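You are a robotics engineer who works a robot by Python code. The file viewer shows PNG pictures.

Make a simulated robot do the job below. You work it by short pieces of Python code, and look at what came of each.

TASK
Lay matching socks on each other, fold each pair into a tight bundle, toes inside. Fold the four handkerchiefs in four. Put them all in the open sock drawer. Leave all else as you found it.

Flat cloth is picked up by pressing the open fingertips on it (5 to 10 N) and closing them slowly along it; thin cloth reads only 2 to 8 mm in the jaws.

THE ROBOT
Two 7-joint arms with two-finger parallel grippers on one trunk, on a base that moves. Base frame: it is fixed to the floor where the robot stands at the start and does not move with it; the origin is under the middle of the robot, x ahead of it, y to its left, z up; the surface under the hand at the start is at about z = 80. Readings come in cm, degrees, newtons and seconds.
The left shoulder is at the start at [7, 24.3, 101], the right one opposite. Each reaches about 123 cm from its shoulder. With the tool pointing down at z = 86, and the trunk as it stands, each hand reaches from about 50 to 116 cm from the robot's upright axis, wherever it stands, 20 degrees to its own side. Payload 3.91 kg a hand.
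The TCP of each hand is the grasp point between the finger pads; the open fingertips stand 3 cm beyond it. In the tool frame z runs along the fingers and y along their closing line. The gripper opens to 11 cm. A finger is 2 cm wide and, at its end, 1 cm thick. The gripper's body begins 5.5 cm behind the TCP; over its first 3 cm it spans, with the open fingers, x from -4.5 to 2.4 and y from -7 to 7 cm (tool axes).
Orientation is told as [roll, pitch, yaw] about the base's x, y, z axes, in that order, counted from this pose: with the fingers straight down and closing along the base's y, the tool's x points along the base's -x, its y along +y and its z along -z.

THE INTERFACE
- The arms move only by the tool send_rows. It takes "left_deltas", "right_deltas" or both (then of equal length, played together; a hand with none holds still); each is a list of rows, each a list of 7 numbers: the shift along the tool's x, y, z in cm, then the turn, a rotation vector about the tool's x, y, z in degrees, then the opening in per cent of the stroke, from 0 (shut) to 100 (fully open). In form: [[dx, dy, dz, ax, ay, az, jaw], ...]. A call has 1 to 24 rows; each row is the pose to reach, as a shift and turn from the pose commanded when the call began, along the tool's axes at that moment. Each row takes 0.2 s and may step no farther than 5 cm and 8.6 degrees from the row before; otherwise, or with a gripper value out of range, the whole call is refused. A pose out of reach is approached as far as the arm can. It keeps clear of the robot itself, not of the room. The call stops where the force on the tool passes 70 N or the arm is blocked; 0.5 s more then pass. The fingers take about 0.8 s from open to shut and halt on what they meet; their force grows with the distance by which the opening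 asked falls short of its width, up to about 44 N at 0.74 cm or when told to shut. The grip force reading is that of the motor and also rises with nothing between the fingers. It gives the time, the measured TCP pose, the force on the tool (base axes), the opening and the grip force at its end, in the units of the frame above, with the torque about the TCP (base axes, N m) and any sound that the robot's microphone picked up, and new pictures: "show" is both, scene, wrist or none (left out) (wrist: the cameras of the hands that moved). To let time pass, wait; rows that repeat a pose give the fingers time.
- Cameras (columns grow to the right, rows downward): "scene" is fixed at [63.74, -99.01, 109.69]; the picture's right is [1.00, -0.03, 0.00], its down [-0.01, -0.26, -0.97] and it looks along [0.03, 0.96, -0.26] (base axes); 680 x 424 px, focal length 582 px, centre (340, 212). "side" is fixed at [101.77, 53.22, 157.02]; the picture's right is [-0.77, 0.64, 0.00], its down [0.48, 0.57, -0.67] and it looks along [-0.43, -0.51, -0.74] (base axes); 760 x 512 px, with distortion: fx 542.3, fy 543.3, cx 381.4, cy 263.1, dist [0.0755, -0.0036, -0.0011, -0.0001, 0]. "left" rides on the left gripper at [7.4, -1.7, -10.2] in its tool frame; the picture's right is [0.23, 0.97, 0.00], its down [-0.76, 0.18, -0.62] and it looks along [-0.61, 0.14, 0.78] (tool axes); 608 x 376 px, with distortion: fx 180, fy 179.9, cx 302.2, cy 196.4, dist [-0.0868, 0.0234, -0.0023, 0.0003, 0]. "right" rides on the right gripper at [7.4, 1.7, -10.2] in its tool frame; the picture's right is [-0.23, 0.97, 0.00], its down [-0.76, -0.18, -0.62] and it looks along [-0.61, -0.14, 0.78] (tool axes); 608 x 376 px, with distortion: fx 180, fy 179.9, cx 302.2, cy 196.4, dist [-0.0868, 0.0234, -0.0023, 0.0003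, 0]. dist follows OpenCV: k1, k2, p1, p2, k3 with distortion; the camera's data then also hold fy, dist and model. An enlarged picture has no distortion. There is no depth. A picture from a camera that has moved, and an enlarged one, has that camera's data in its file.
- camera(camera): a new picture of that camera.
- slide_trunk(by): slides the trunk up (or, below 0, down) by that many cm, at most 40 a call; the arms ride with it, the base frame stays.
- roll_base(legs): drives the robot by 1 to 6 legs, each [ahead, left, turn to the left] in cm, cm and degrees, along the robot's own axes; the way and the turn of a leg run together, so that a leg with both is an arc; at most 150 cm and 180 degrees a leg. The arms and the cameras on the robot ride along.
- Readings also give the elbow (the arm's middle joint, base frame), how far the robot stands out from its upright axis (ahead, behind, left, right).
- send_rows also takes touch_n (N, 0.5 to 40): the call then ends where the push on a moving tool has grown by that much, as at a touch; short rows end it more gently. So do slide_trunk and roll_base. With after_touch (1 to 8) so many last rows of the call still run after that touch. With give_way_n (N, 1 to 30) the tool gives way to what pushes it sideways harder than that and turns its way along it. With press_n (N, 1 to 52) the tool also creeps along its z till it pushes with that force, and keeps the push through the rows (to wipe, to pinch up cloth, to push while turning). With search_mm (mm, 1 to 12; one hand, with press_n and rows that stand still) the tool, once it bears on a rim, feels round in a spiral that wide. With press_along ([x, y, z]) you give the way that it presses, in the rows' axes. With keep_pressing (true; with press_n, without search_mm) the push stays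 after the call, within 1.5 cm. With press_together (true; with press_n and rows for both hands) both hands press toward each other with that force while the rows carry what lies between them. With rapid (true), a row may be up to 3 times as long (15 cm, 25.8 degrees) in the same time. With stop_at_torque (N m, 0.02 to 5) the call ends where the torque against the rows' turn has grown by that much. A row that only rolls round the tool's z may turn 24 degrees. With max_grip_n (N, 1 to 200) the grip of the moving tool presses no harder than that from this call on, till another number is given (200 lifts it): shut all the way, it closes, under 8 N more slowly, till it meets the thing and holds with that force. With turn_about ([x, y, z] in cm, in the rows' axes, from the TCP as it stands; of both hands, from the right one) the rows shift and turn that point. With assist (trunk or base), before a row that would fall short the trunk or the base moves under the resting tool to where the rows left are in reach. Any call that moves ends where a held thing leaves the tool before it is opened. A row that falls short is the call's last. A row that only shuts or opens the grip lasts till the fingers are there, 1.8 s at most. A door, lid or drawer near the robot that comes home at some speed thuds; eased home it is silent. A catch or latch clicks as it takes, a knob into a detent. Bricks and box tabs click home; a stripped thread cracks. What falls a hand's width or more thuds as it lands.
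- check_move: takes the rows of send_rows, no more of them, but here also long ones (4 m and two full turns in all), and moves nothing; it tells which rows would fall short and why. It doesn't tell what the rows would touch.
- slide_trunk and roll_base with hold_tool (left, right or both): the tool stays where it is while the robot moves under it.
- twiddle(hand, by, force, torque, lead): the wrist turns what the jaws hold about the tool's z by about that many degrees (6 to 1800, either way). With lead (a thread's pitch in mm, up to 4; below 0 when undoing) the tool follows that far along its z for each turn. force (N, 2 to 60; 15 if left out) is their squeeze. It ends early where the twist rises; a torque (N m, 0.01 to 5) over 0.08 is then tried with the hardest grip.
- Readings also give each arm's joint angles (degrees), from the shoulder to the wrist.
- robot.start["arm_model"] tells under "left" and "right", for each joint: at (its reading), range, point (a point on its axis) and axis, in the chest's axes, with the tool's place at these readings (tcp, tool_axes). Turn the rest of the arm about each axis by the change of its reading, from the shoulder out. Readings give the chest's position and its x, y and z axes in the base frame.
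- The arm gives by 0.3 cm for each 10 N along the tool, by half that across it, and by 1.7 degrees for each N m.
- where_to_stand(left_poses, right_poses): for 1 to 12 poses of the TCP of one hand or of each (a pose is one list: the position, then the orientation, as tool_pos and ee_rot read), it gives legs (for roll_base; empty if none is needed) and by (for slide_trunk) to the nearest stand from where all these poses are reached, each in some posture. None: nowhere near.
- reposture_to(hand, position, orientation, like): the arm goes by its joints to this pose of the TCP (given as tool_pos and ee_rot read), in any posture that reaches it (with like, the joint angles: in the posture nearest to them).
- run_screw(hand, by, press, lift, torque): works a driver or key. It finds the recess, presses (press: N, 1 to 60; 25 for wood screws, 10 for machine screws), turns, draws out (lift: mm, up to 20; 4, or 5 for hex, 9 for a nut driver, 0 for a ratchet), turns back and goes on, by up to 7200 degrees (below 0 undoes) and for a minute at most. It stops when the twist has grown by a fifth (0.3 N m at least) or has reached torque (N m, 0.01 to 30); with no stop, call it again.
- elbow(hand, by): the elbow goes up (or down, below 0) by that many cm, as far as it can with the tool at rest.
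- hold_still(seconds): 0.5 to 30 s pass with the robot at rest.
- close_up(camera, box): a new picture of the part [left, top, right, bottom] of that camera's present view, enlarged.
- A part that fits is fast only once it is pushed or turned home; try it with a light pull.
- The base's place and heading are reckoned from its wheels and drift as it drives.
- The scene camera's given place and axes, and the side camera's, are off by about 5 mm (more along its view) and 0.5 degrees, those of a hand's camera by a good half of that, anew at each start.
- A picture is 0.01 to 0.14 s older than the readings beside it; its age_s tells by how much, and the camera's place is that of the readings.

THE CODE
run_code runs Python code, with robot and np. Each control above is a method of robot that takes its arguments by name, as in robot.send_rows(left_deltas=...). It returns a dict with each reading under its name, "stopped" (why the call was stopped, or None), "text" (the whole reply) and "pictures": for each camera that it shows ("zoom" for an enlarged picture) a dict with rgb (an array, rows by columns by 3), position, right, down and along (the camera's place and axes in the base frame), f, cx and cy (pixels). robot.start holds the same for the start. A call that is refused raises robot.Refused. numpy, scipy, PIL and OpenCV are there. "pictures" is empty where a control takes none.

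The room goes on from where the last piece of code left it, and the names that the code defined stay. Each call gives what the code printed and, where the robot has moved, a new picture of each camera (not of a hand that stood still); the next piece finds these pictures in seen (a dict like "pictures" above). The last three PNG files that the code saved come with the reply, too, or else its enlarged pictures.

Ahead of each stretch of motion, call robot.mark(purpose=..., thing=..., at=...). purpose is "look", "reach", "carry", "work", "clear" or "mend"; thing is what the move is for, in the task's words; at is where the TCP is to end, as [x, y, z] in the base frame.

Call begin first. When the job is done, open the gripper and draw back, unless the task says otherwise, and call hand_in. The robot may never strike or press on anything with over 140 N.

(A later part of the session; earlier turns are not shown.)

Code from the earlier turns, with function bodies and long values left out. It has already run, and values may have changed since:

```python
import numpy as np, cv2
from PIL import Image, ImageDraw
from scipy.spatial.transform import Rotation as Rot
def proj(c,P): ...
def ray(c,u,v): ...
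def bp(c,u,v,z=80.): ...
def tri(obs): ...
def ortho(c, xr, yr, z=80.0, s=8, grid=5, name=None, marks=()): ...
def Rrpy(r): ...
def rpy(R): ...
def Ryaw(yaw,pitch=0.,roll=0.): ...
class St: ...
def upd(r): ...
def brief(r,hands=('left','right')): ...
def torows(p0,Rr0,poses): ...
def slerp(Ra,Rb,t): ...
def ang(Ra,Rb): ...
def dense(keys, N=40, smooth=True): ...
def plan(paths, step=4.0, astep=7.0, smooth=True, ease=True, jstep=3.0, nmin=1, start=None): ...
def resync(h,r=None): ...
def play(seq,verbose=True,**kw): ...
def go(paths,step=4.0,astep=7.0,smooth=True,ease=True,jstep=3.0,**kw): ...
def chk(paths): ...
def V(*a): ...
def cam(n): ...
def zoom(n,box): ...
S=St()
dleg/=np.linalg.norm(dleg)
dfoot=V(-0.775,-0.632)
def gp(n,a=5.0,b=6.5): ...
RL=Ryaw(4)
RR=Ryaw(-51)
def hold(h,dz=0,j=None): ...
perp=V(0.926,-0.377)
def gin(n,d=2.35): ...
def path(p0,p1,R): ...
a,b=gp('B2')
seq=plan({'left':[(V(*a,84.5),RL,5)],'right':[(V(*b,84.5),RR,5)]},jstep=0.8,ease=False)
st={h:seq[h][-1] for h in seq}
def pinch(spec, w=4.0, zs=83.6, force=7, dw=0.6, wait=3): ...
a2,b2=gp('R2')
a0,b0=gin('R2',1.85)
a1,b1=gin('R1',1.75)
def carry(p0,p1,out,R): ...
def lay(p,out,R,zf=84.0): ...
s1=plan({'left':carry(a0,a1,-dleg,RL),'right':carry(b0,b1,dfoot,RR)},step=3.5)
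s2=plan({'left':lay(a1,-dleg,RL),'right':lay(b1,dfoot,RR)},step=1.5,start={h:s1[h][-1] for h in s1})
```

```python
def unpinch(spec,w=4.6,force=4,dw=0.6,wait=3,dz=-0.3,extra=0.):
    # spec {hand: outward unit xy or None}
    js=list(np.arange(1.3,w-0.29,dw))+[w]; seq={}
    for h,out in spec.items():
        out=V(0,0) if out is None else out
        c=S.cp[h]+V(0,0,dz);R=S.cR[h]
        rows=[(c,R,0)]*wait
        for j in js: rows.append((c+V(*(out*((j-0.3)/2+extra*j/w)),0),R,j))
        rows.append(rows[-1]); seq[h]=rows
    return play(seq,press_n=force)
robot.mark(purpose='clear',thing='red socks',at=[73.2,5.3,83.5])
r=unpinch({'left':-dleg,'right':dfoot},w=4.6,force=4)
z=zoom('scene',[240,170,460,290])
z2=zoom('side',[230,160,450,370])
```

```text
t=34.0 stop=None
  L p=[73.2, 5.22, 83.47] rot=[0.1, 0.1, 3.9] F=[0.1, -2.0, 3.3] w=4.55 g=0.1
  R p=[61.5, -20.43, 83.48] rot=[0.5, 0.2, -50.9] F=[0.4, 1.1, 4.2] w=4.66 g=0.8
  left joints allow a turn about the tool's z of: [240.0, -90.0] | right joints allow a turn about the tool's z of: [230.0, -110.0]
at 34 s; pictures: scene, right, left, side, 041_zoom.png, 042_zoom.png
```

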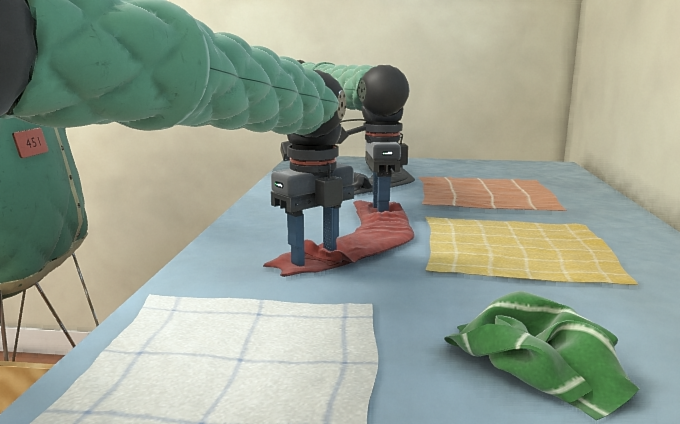

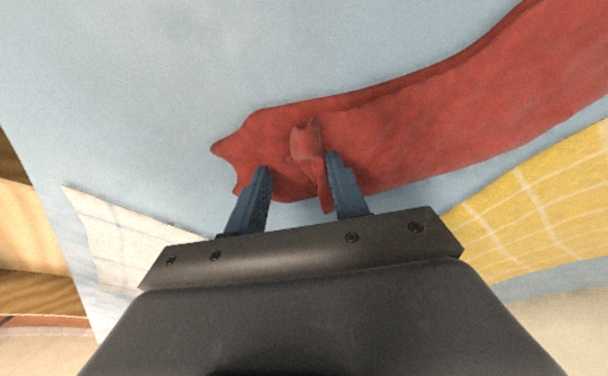

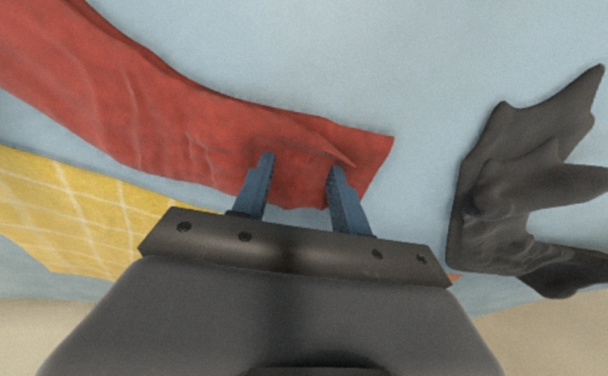

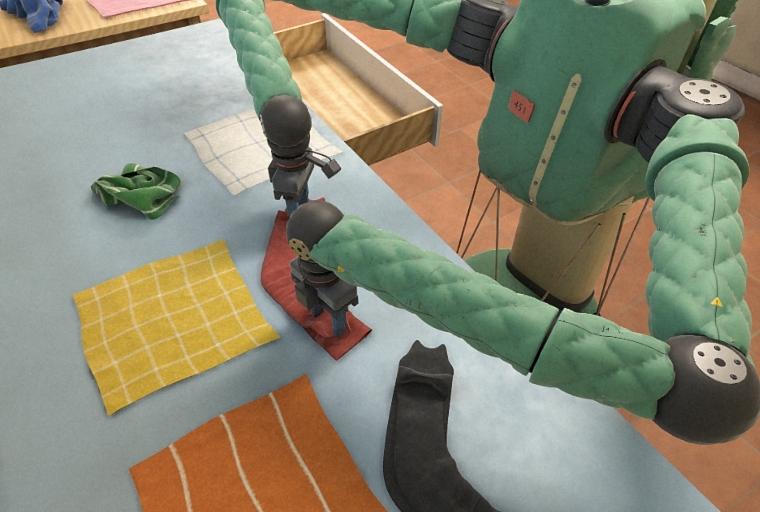

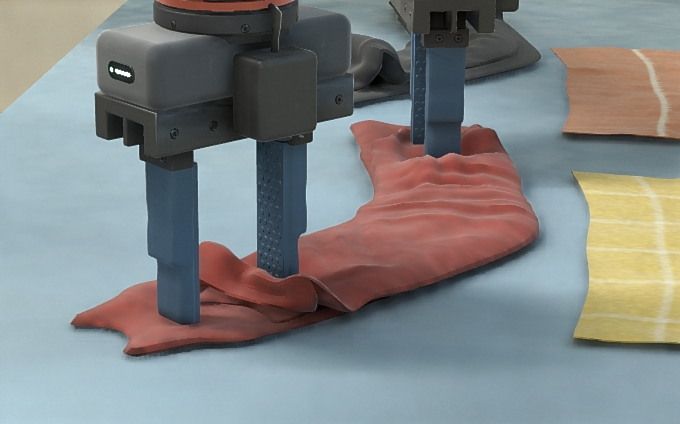

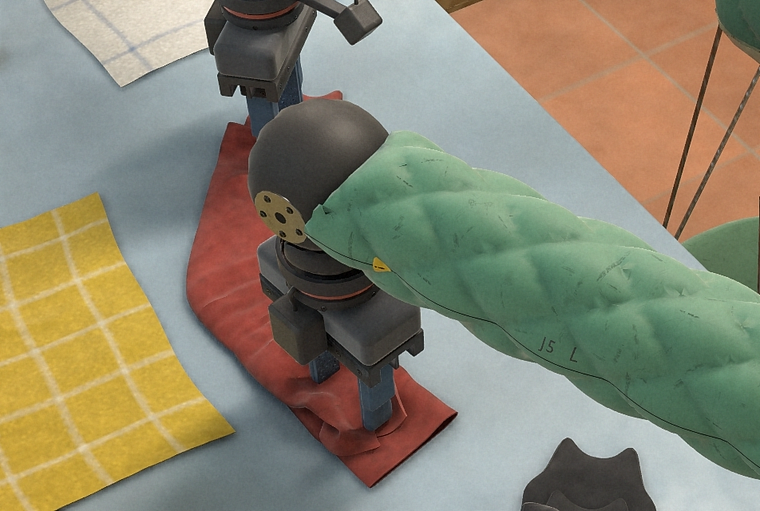

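```python
z=zoom('left',[200,80,420,240])
z=zoom('right',[190,80,410,240])
z=zoom('scene',[255,225,375,290])
```

```text
at 34 s; pictures: 044_zoom.png, 045_zoom.png, 046_zoom.png
```

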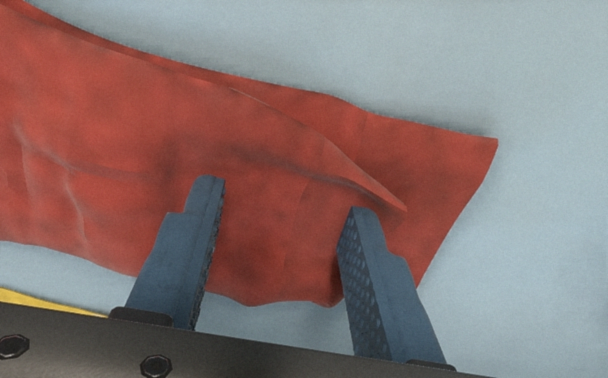

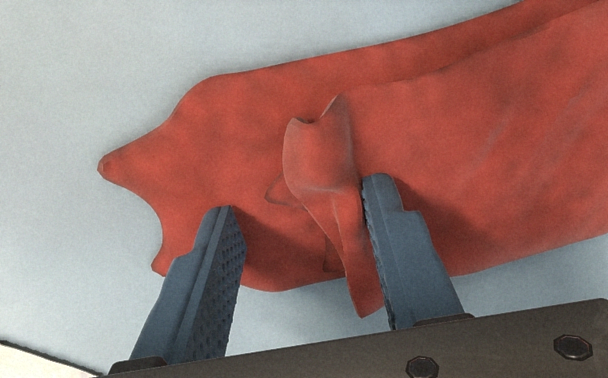

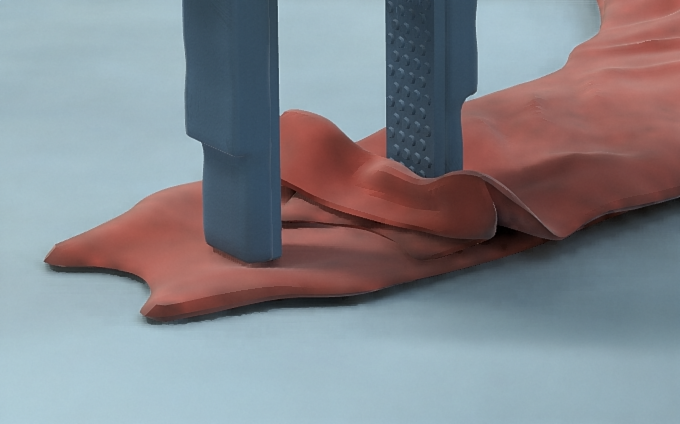

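```python
def tilt(R,d,th):
    d=np.asarray(d,float); d=d/np.linalg.norm(d)
    return Rot.from_rotvec(np.radians(th)*V(d[1],-d[0],0)).as_matrix()@R
def tip(p,R,j): return (np.asarray(p,float)-3*R[:,2],R,j)
def tippos(h): return S.p[h]+3*S.R[h][:,2]
robot.mark(purpose='clear',thing='red socks',at=[68,34,95])
r=go({'left':[(S.cp['left']+V(0,0,4.5),RL,5),(V(71.5,14,93),RL,5),(V(68,34,95),RL,5)]})
def close_in(spec,force=7,dw=0.6,wait=3,lag=0.5,jend=0):
    seq={}
    w=max(S.cj[h] for h in spec)
    js=list(np.arange(w-dw,max(1.19,jend+0.29),-dw))+[jend]
    for h,inw in spec.items():
        inw=V(0,0) if inw is None else np.asarray(inw,float)
        c=S.cp[h].copy();R=S.cR[h]; rows=[(c,R,w)]*wait; jp=w
        for j in js+[jend]:
            je=(1-lag)*max(j,0.3)+lag*max(jp,0.3); jp=j
            rows.append((c+V(*(inw*(w-je)/2),0),R,j))
        seq[h]=rows
    return play(seq,press_n=force)
robot.mark(purpose='work',thing='red socks: fold the toes in',at=[71.5,-12,85])
r=close_in({'right':-dfoot},wait=2)
z=zoom('scene',[240,170,460,290])
```

```text
t=37.2 stop=None
  L p=[67.94, 33.98, 94.9] rot=[0.1, 0.3, 3.9] F=[0.2, -0.2, 0.2] w=4.95 g=0.1
  left joints allow a turn about the tool's z of: [220.0, -110.0]
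t=39.4 stop=None
  R p=[63.07, -18.98, 83.46] rot=[0.3, -0.1, -51.0] F=[-1.6, -1.5, 7.7] w=0.57 g=5.1
  right joints allow a turn about the tool's z of: [230.0, -110.0]
at 40 s; pictures: scene, right, left, side, 049_zoom.png
```

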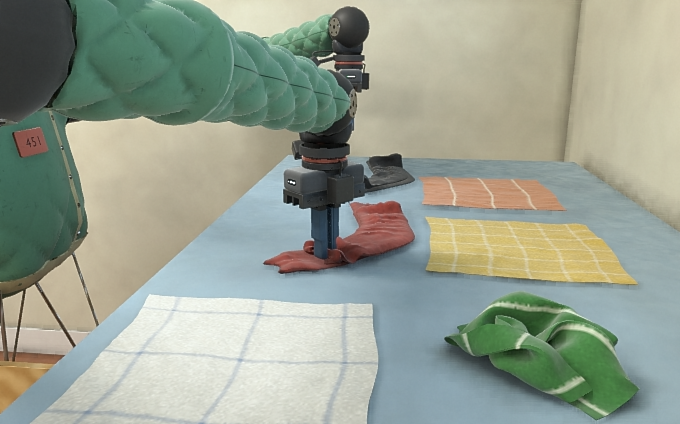

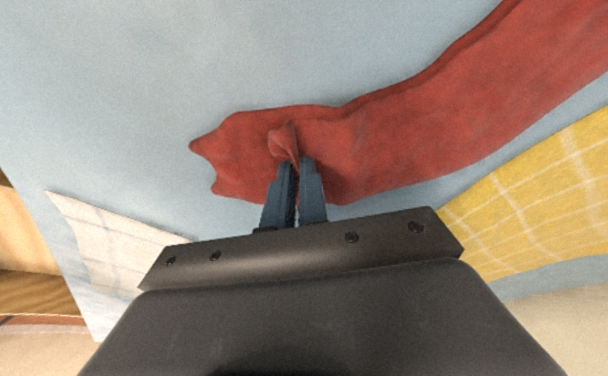

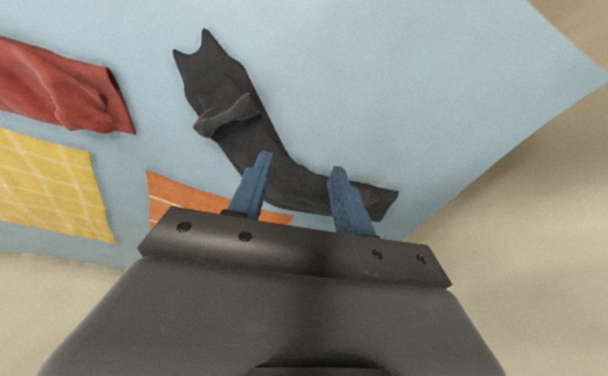

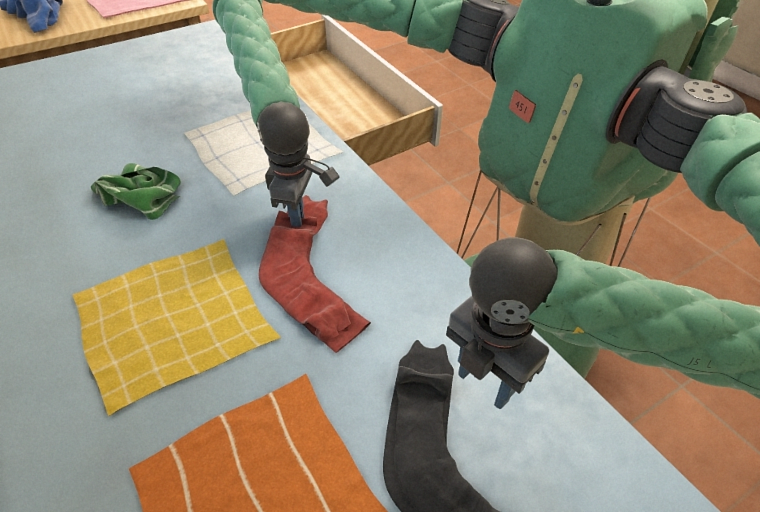

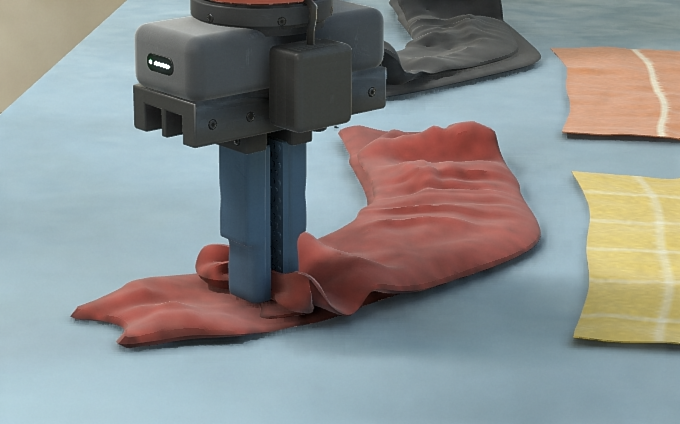

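```python
c=seen['right']
for uv in [(215,175),(190,147),(213,192)]:
    p=bp(c,*uv,80.6); d=p[:2]-S.p['right'][:2]; print(np.round(p,1), round(d@dfoot,1), round(d@V(-dfoot[1],dfoot[0]),1))
a=ortho(seen['side'],(50,90),(-32,20),z=81.,s=14)
b=ortho(seen['right'],(50,90),(-32,10),z=81.,s=14)
Image.fromarray(np.hstack([a,b])).save('a.png')
a=ortho(seen['left'],(55,90),(0,60),z=81.,s=16,name='b.png')
```

```text
[ 56.6 -22.6  80.6] 7.3 -1.3
[ 54.3 -20.8  80.6] 7.9 -4.1
[ 56.7 -24.6  80.6] 8.5 0.3
at 40 s; pictures: a.png, b.png
```

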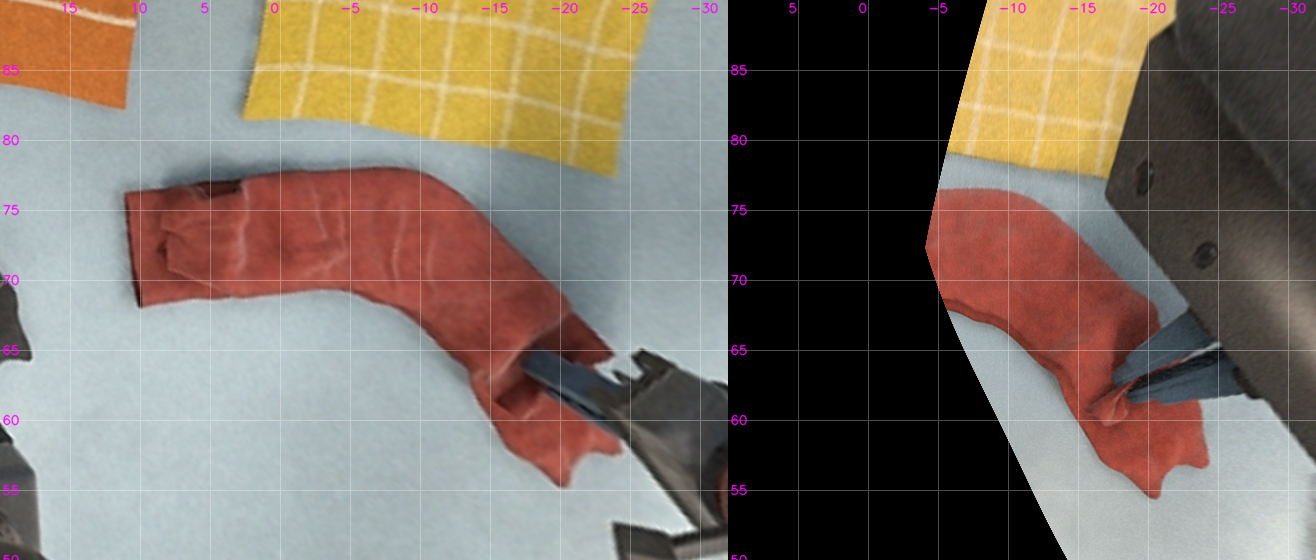

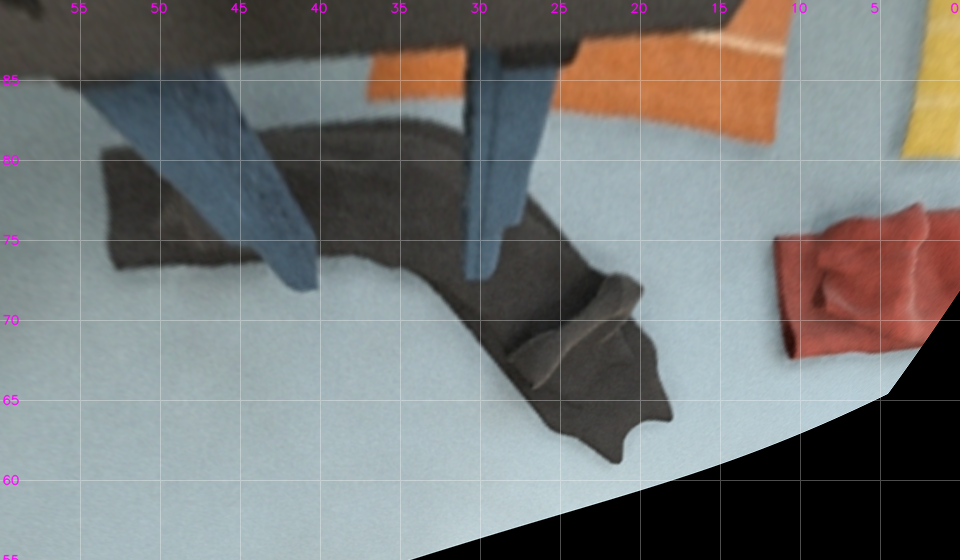

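```python
robot.mark(purpose='mend',thing='red socks: grip both toes',at=[61,-19.8,83.4])
lat=V(-dfoot[1],dfoot[0])
c0=S.p['right'][:2].copy()
c1=c0+2.35*dfoot-0.9*lat
Rt=tilt(Ryaw(-53),-dfoot,3.5)
r=go({'right':[tip(V(*(c0+0.3*dfoot),81.5),RR,1.5),tip(V(*c1,81.8),Rt,5.4),tip(V(*c1,80.7),Rt,5.4)]},step=1.5,jstep=1.5,verbose=False)
r=close_in({'right':-dfoot},force=8,wait=5)
z=zoom('scene',[240,170,460,290])
```

```text
t=45.0 stop=None
  R p=[62.61, -18.38, 83.33] rot=[3.4, 0.1, -53.0] F=[-1.9, -1.3, 7.2] w=0.66 g=25.9
  right joints allow a turn about the tool's z of: [230.0, -110.0]
at 45 s; pictures: scene, right, side, 053_zoom.png
```

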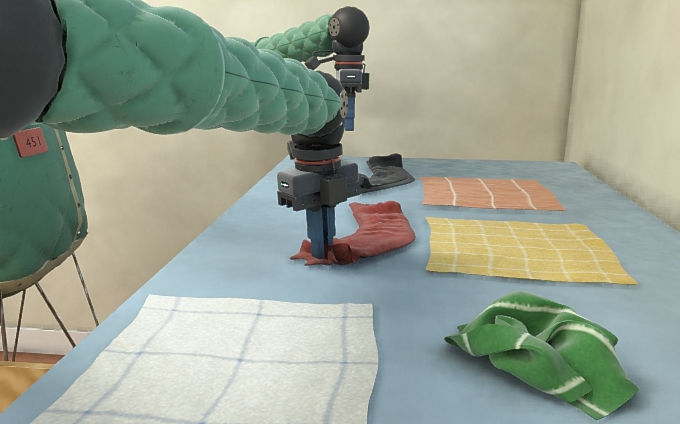

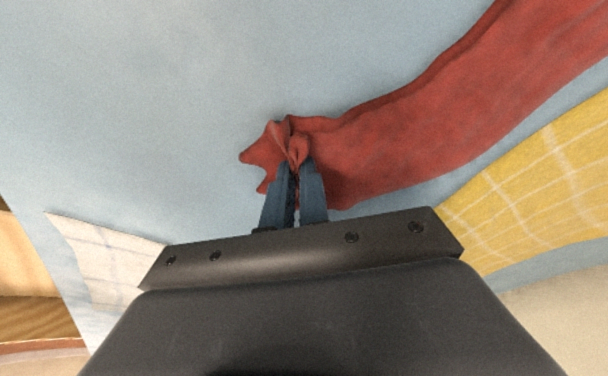

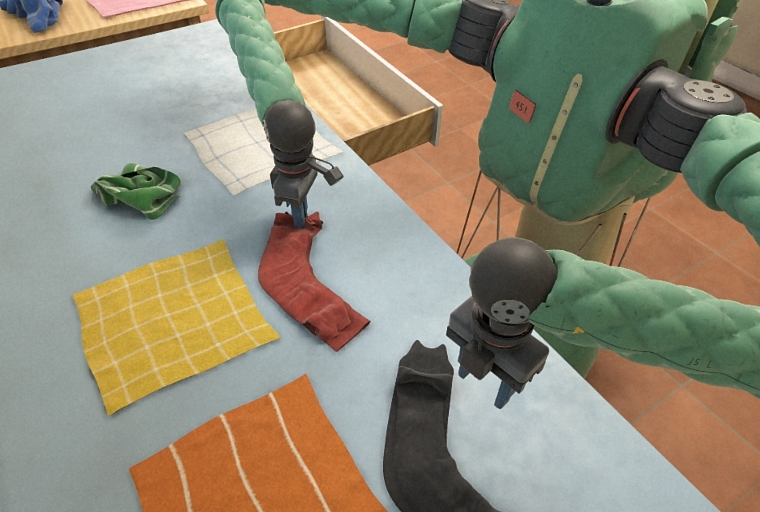

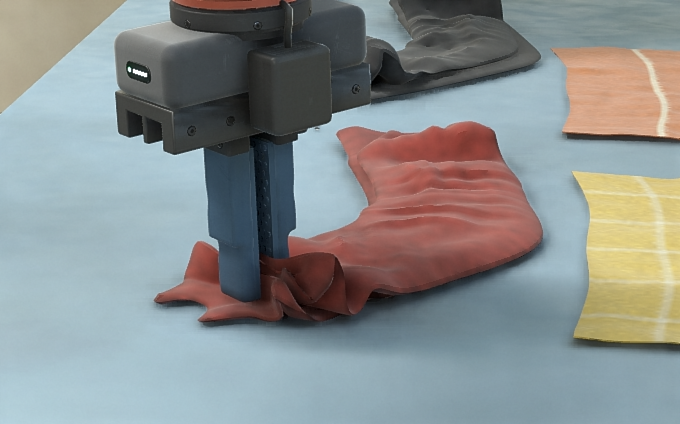

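```python
robot.mark(purpose='work',thing='red socks: fold the toes in',at=[70.7,-10.5,84.7])
def arc(p0,p1,Rb,h,zf,th0,th1,Rb1=None,j=0,fr=((0.12,0.55),(0.45,1.0),(0.82,0.72))):
    p0=np.asarray(p0)[:2];p1=np.asarray(p1)[:2]; d=p1-p0; ks=[]
    Rb1=Rb if Rb1 is None else Rb1
    for f,g in list(fr)+[(1,0)]:
        zb=80.4+(zf-80.4)*f
        z=zb+(80.4+h-zb)*g
        ks.append(tip(V(*(p0+f*d),z),tilt(slerp(Rb,Rb1,f),-d,th0+(th1-th0)*min(1,f*1.1)),j))
    return ks
p0=tippos('right')[:2]; din=V(0.73,0.683)
ks=arc(p0,p0+9.5*din,Ryaw(-53),6.3,82.6,-3,38,Ryaw(-48))
chk({'right':ks})
r=go({'right':ks},step=2.0,astep=6)
z=zoom('scene',[280,160,460,280])
```

```text
every row is in reach
t=47.7 stop=None
  R p=[71.03, -10.45, 84.81] rot=[-37.9, -0.6, -48.0] F=[0.2, -1.7, 0.2] w=0.64 g=24.8
  right joints allow a turn about the tool's z of: [250.0, -100.0]
at 48 s; pictures: scene, right, side, 057_zoom.png
```

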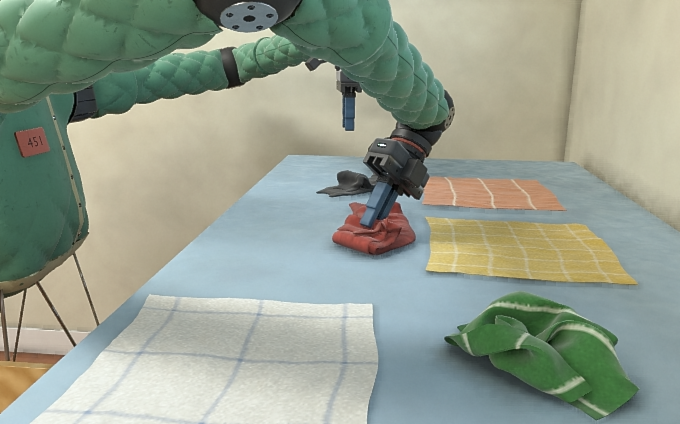

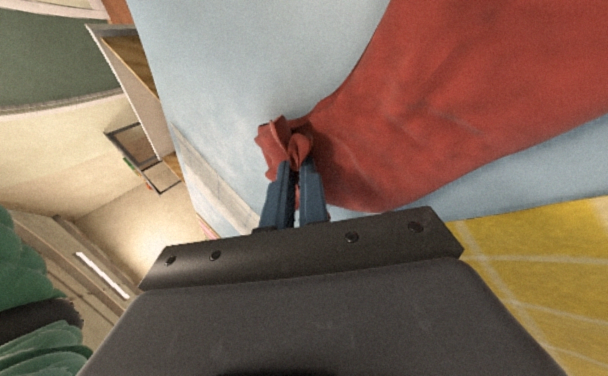

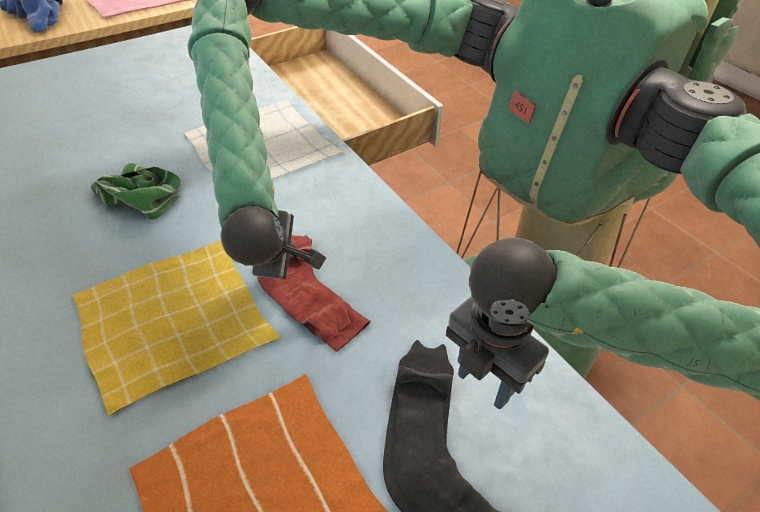

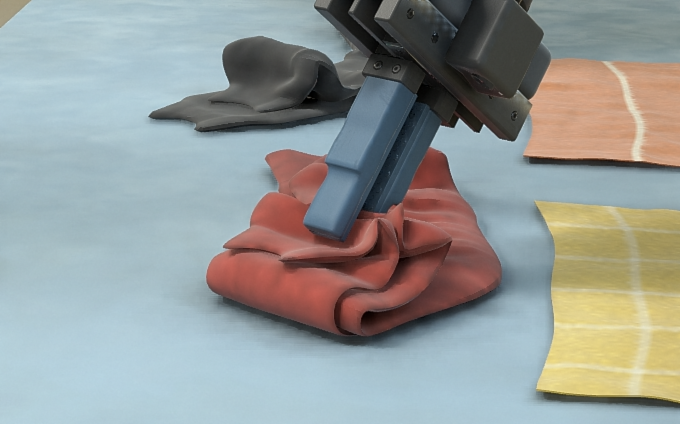

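```python
robot.mark(purpose='clear',thing='red socks',at=[72,-9.5,88.5])
Rc=S.cR['right']; tp=S.cp['right']+3*Rc[:,2]
yout=Rc[:,1] if Rc[2,1]>0 else -Rc[:,1]
s1=plan({'right':[tip(tp+0.7*yout,Rc,2.4)]},jstep=1.0,ease=False); s1['right'].append(s1['right'][-1])
Rg=tilt(Ryaw(-48),din,35)
pre=V(*(tp[:2]-2.5*din),88.0)
s2=plan({'right':[tip(tp+0.7*yout-3.5*Rc[:,2],Rc,2.4),tip(V(*(tp[:2]+1*din),88.5),tilt(Ryaw(-48),-din,12),3.5),tip(pre,Rg,6.0)]},start={'right':s1['right'][-1]},step=2.5)
r=play({'right':s1['right']+s2['right']})
z=zoom('scene',[280,160,460,280])
z2=zoom('side',[230,190,400,360])
```

```text
t=51.6 stop=None
  R p=[66.64, -14.67, 90.3] rot=[35.0, 0.9, -47.9] F=[0.2, 1.5, 0.0] w=5.83 g=0.1
  right joints allow a turn about the tool's z of: [230.0, -120.0]
at 52 s; pictures: scene, right, side, 060_zoom.png, 061_zoom.png
```

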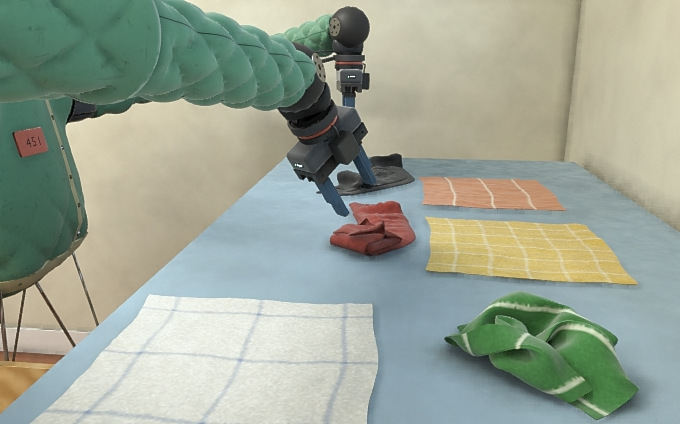

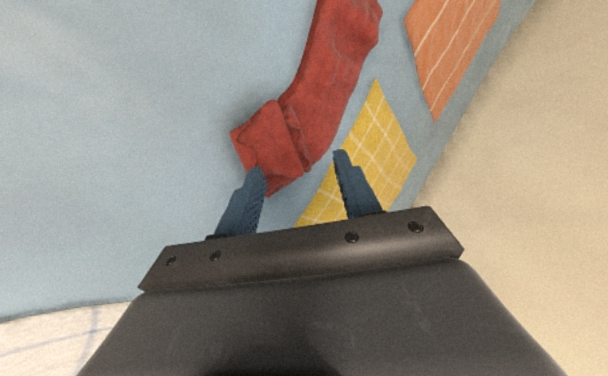

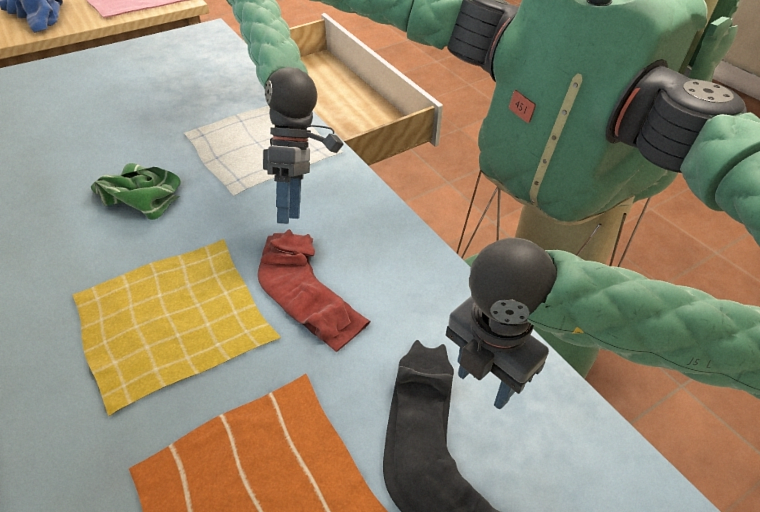

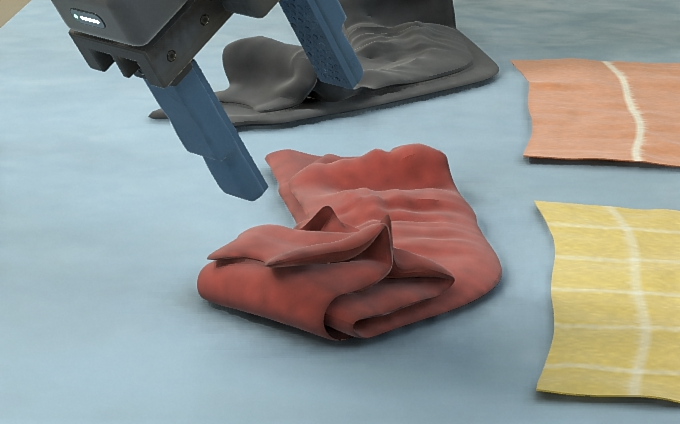

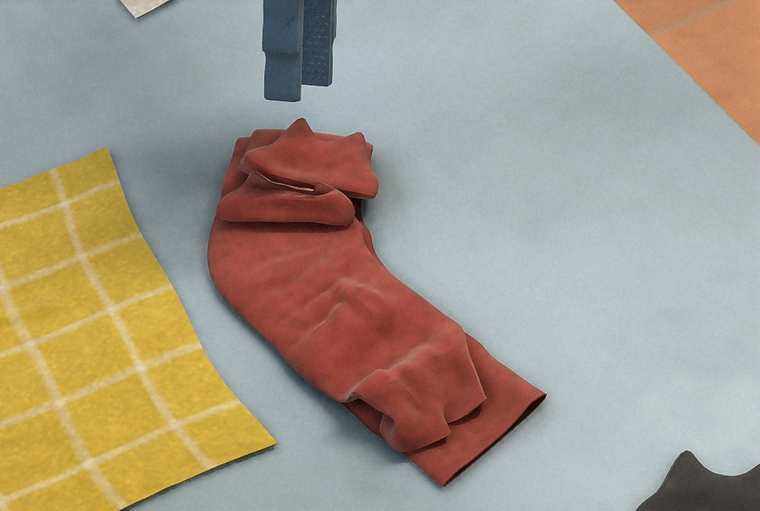

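```python
zr=zoom('right',[200,0,400,210])
a=ortho(z2,(58,82),(-22,14),z=81.8,s=18,grid=2)
b=ortho(zr,(58,82),(-22,14),z=81.8,s=18,grid=2)
Image.fromarray(np.hstack([a,b])).save('a.png')
```

```text
at 52 s; pictures: a.png
```

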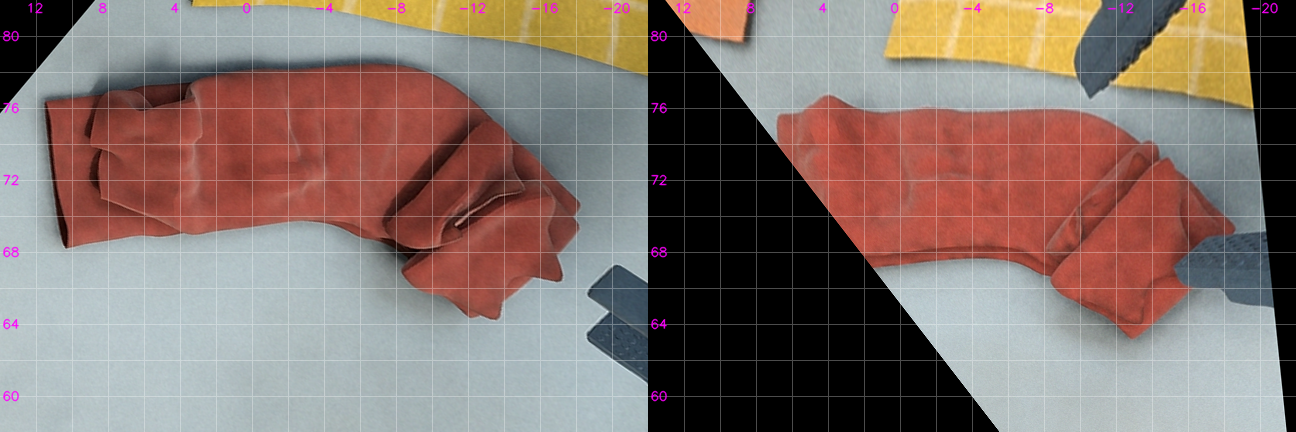

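```python
def yaw_of(d): return np.degrees(np.arctan2(-d[0],d[1]))   # tool y along d
def dir_of(yaw): return V(-np.sin(np.radians(yaw)),np.cos(np.radians(yaw)))
def scoop_pose(q,R,w,din,zq):
    y=R[:,1] if R[:2,1]@din>0 else -R[:,1]
    return tip(V(*q,zq)+y*max(w,0.8)/2,R,w)
din=dir_of(-43); cm=V(66.3,-15.8); Rg=tilt(Ryaw(-43),din,45)
robot.mark(purpose='reach',thing='red socks: folded end',at=[66.5,-15.5,83.3])
s1=plan({'right':[scoop_pose(cm-1.8*din,Rg,5.6,din,83.0),scoop_pose(cm-1.0*din,Rg,5.6,din,80.95)]},step=1.8)
r=play(s1)
z=zoom('scene',[280,160,460,280])
```

```text
t=53.1 stop=None
  R p=[65.49, -16.64, 84.85] rot=[44.9, 0.0, -43.0] F=[0.1, 1.7, 0.2] w=5.54 g=0.1
  right joints allow a turn about the tool's z of: [230.0, -140.0]
at 53 s; pictures: scene, right, side, 065_zoom.png
```

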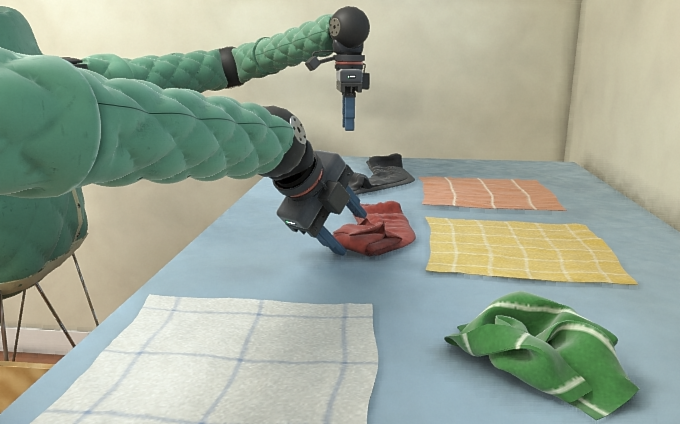

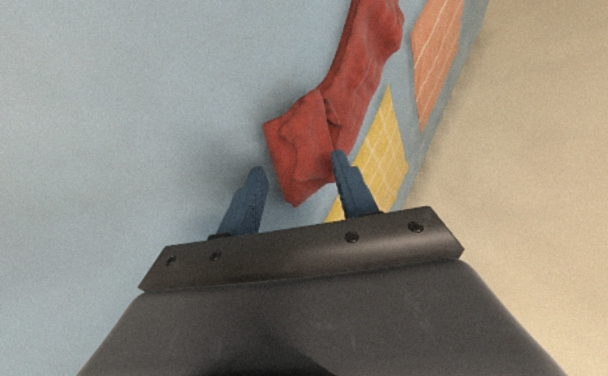

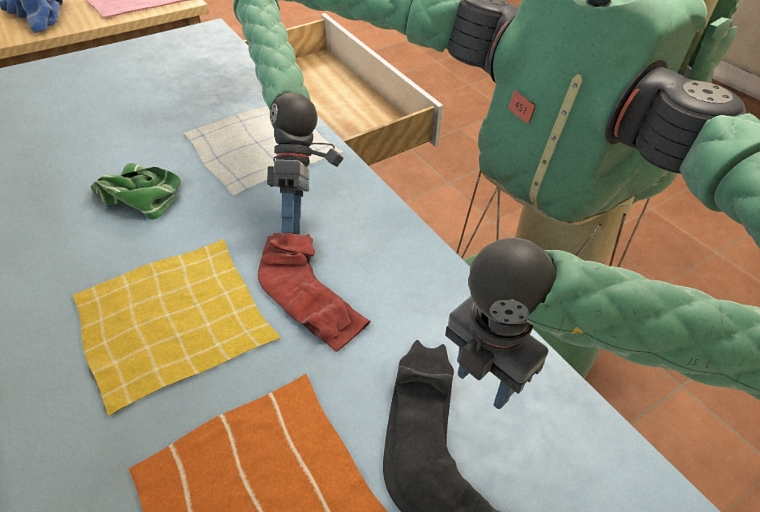

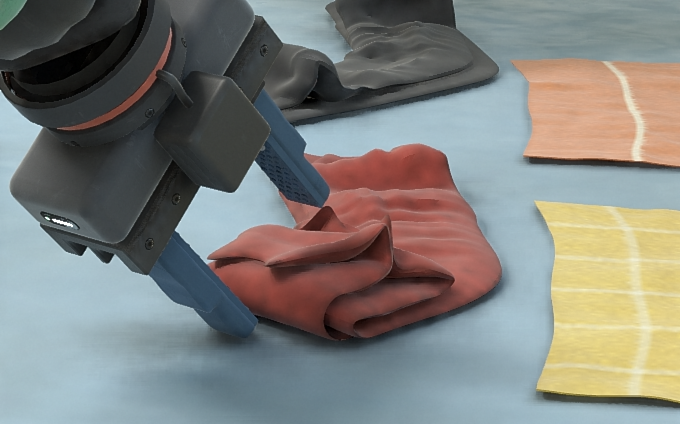

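```python
def scoop_rows(q0,q1,R,w,din,zq,dw=0.7,pre=2,jend=0,wend=1.0):
    js=[w]*pre+list(np.arange(w-dw,max(1.19,jend+0.29),-dw))+[jend,jend,jend]
    rows=[];jp=w;n=len(js)
    for i,j in enumerate(js):
        f=min(1,(i+1)/(n-4))
        p,_,_=scoop_pose(q0+(q1-q0)*f,R,max(jp,wend),din,zq); rows.append((p,R,j)); jp=j
    return rows
r=play({'right':scoop_rows(cm-1.0*din,cm+2.2*din,Rg,5.6,din,80.95)})
z=zoom('scene',[280,160,460,280])
```

```text
t=55.4 stop=None
  R p=[66.57, -15.53, 83.33] rot=[45.3, 0.1, -43.0] F=[0.8, 2.2, 2.1] w=0.66 g=15.5
  right joints allow a turn about the tool's z of: [240.0, -140.0]
at 55 s; pictures: scene, right, side, 068_zoom.png
```

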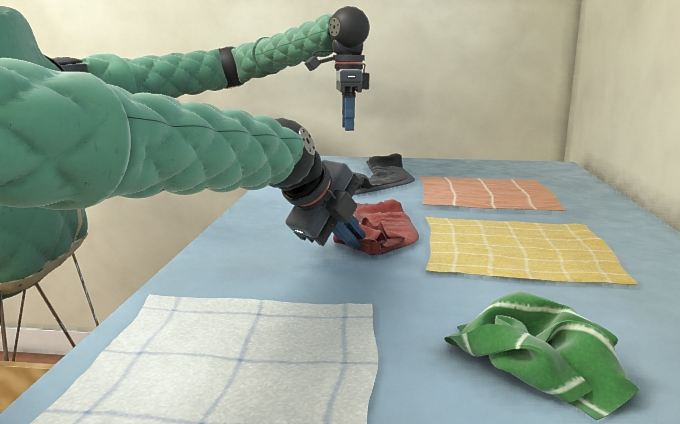

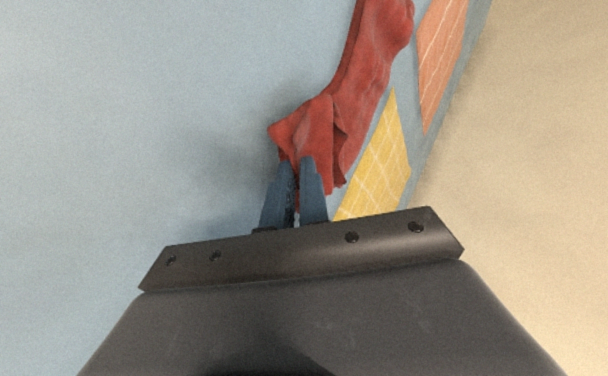

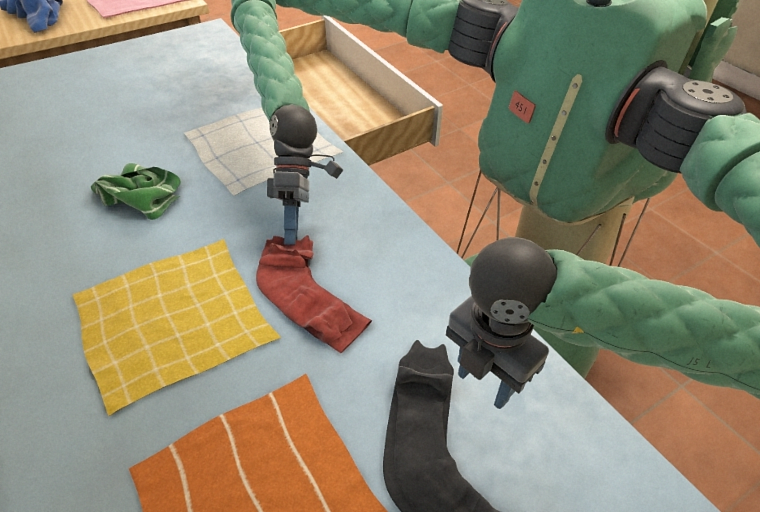

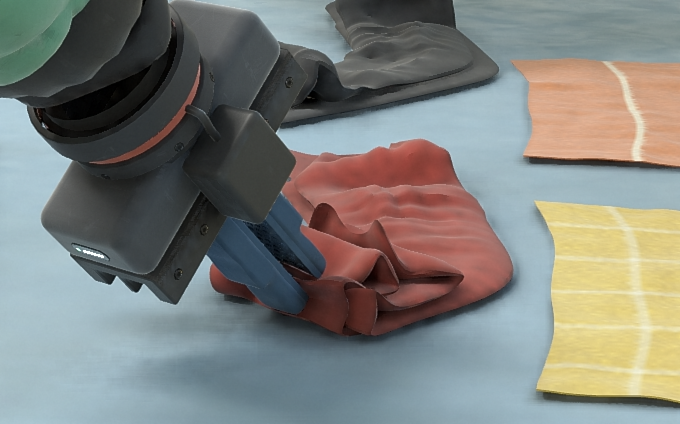

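```python
robot.mark(purpose='work',thing='red socks: second fold',at=[72.6,-0.7,85.4])
def K(x,y,z,th,yaw,j=0): # th>0: fingers point back along -dir(yaw), hand leads
    return tip(V(x,y,z),tilt(Ryaw(yaw),-dir_of(yaw),th),j)
ks=[K(68.6,-13.3,84.2,-32,-42),K(70.3,-11.2,87.2,-10,-33),K(71.9,-8.2,88.2,12,-20),K(72.6,-4.9,87.0,32,-6),K(72.6,-2.8,83.8,45,0)]
chk({'right':ks})
r=go({'right':ks},step=2.0,astep=6.5)
z=zoom('scene',[290,150,470,270])
z2=zoom('side',[230,190,400,360])
```

```text
every row is in reach
t=59.6 stop=None
  R p=[72.63, -0.64, 85.81] rot=[-44.6, -0.1, -0.1] F=[0.4, -1.3, 0.8] w=0.51 g=43.3
  right joints allow a turn about the tool's z of: [280.0, -70.0]
at 60 s; pictures: scene, right, side, 072_zoom.png, 073_zoom.png
```

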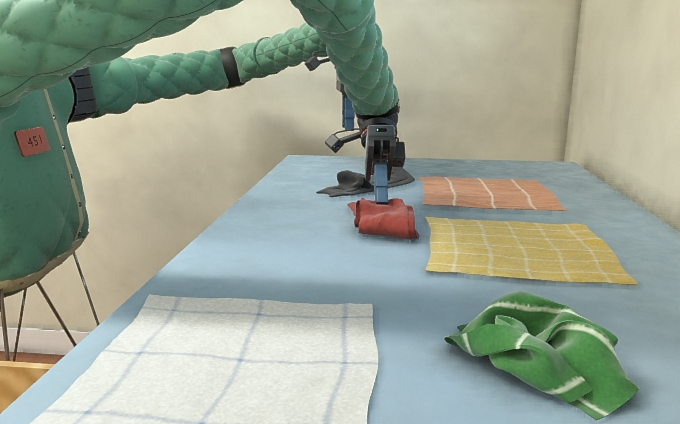

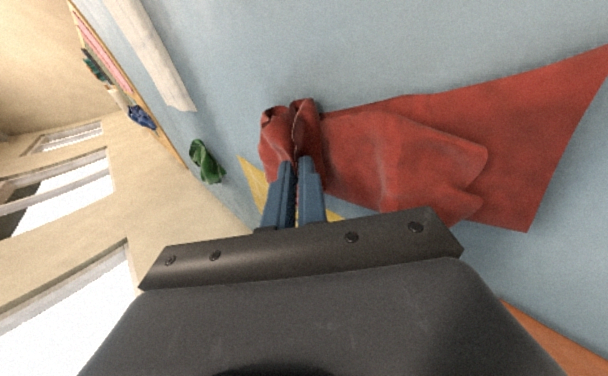

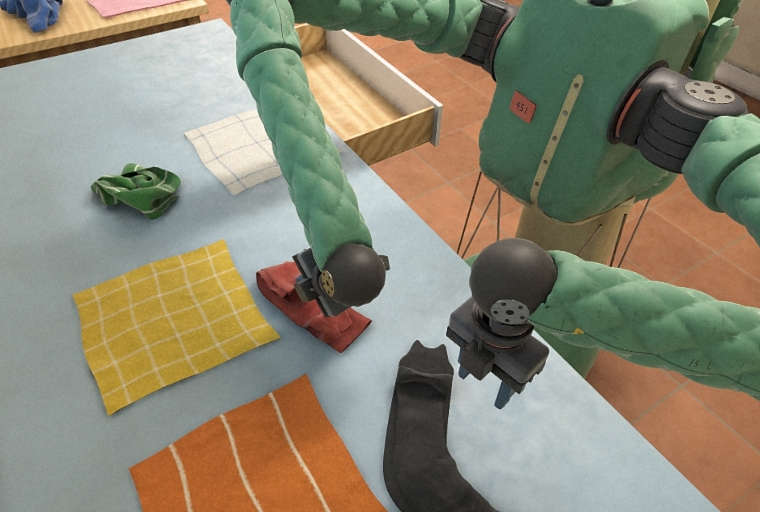

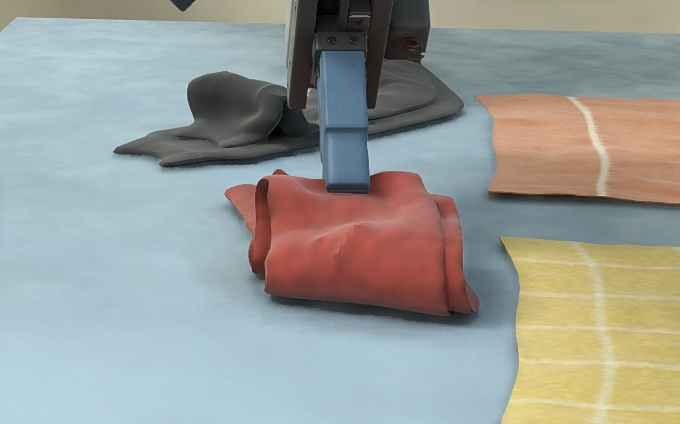

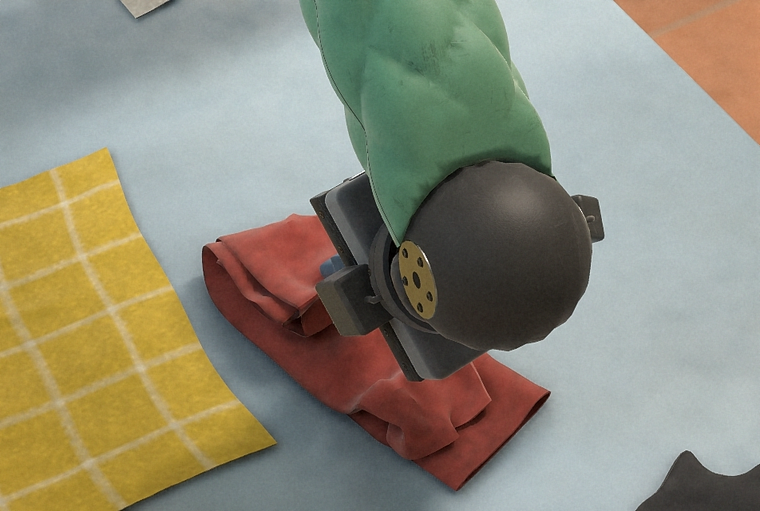

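```python
def release_rows(h,w=2.4,back=3.5,lower_fixed=True):
    Rc=S.cR[h]; tp=S.cp[h]+3*Rc[:,2]
    yup=Rc[:,1] if Rc[2,1]>0 else -Rc[:,1]
    o=(w-0.6)/2*0.8 if lower_fixed else 0
    s1=plan({h:[tip(tp+o*yup,Rc,w)]},jstep=1.0,ease=False)[h]; s1.append(s1[-1])
    return s1,tip(tp+o*yup-back*Rc[:,2],Rc,w),tp
robot.mark(purpose='clear',thing='red socks',at=[72.5,0,89])
s1,kb,tp=release_rows('right')
ks=[kb,K(72.6,-3,89.3,15,-6,3.5),K(72.3,-8.0,89.0,-35,-16,6.0)]
s2=plan({'right':ks},start={'right':s1[-1]},step=2.5)['right']
r=play({'right':s1+s2})
z=zoom('scene',[290,150,470,270])
z2=zoom('side',[230,210,400,370])
zr=zoom('right',[200,0,400,210])
a=ortho(z2,(62,84),(-18,16),z=81.8,s=18,grid=2)
b=ortho(zr,(62,84),(-18,16),z=81.8,s=18,grid=2)
Image.fromarray(np.hstack([a,b])).save('a.png'); Image.fromarray(z['rgb']).save('b.png'); Image.fromarray(z2['rgb']).save('c.png')
```

```text
t=64.4 stop=None
  R p=[71.84, -9.71, 91.35] rot=[35.1, 0.2, -15.9] F=[0.2, 1.0, -0.3] w=6.09 g=0.0
  right joints allow a turn about the tool's z of: [310.0, -70.0]
at 64 s; pictures: scene, right, side, a.png, b.png, c.png
```

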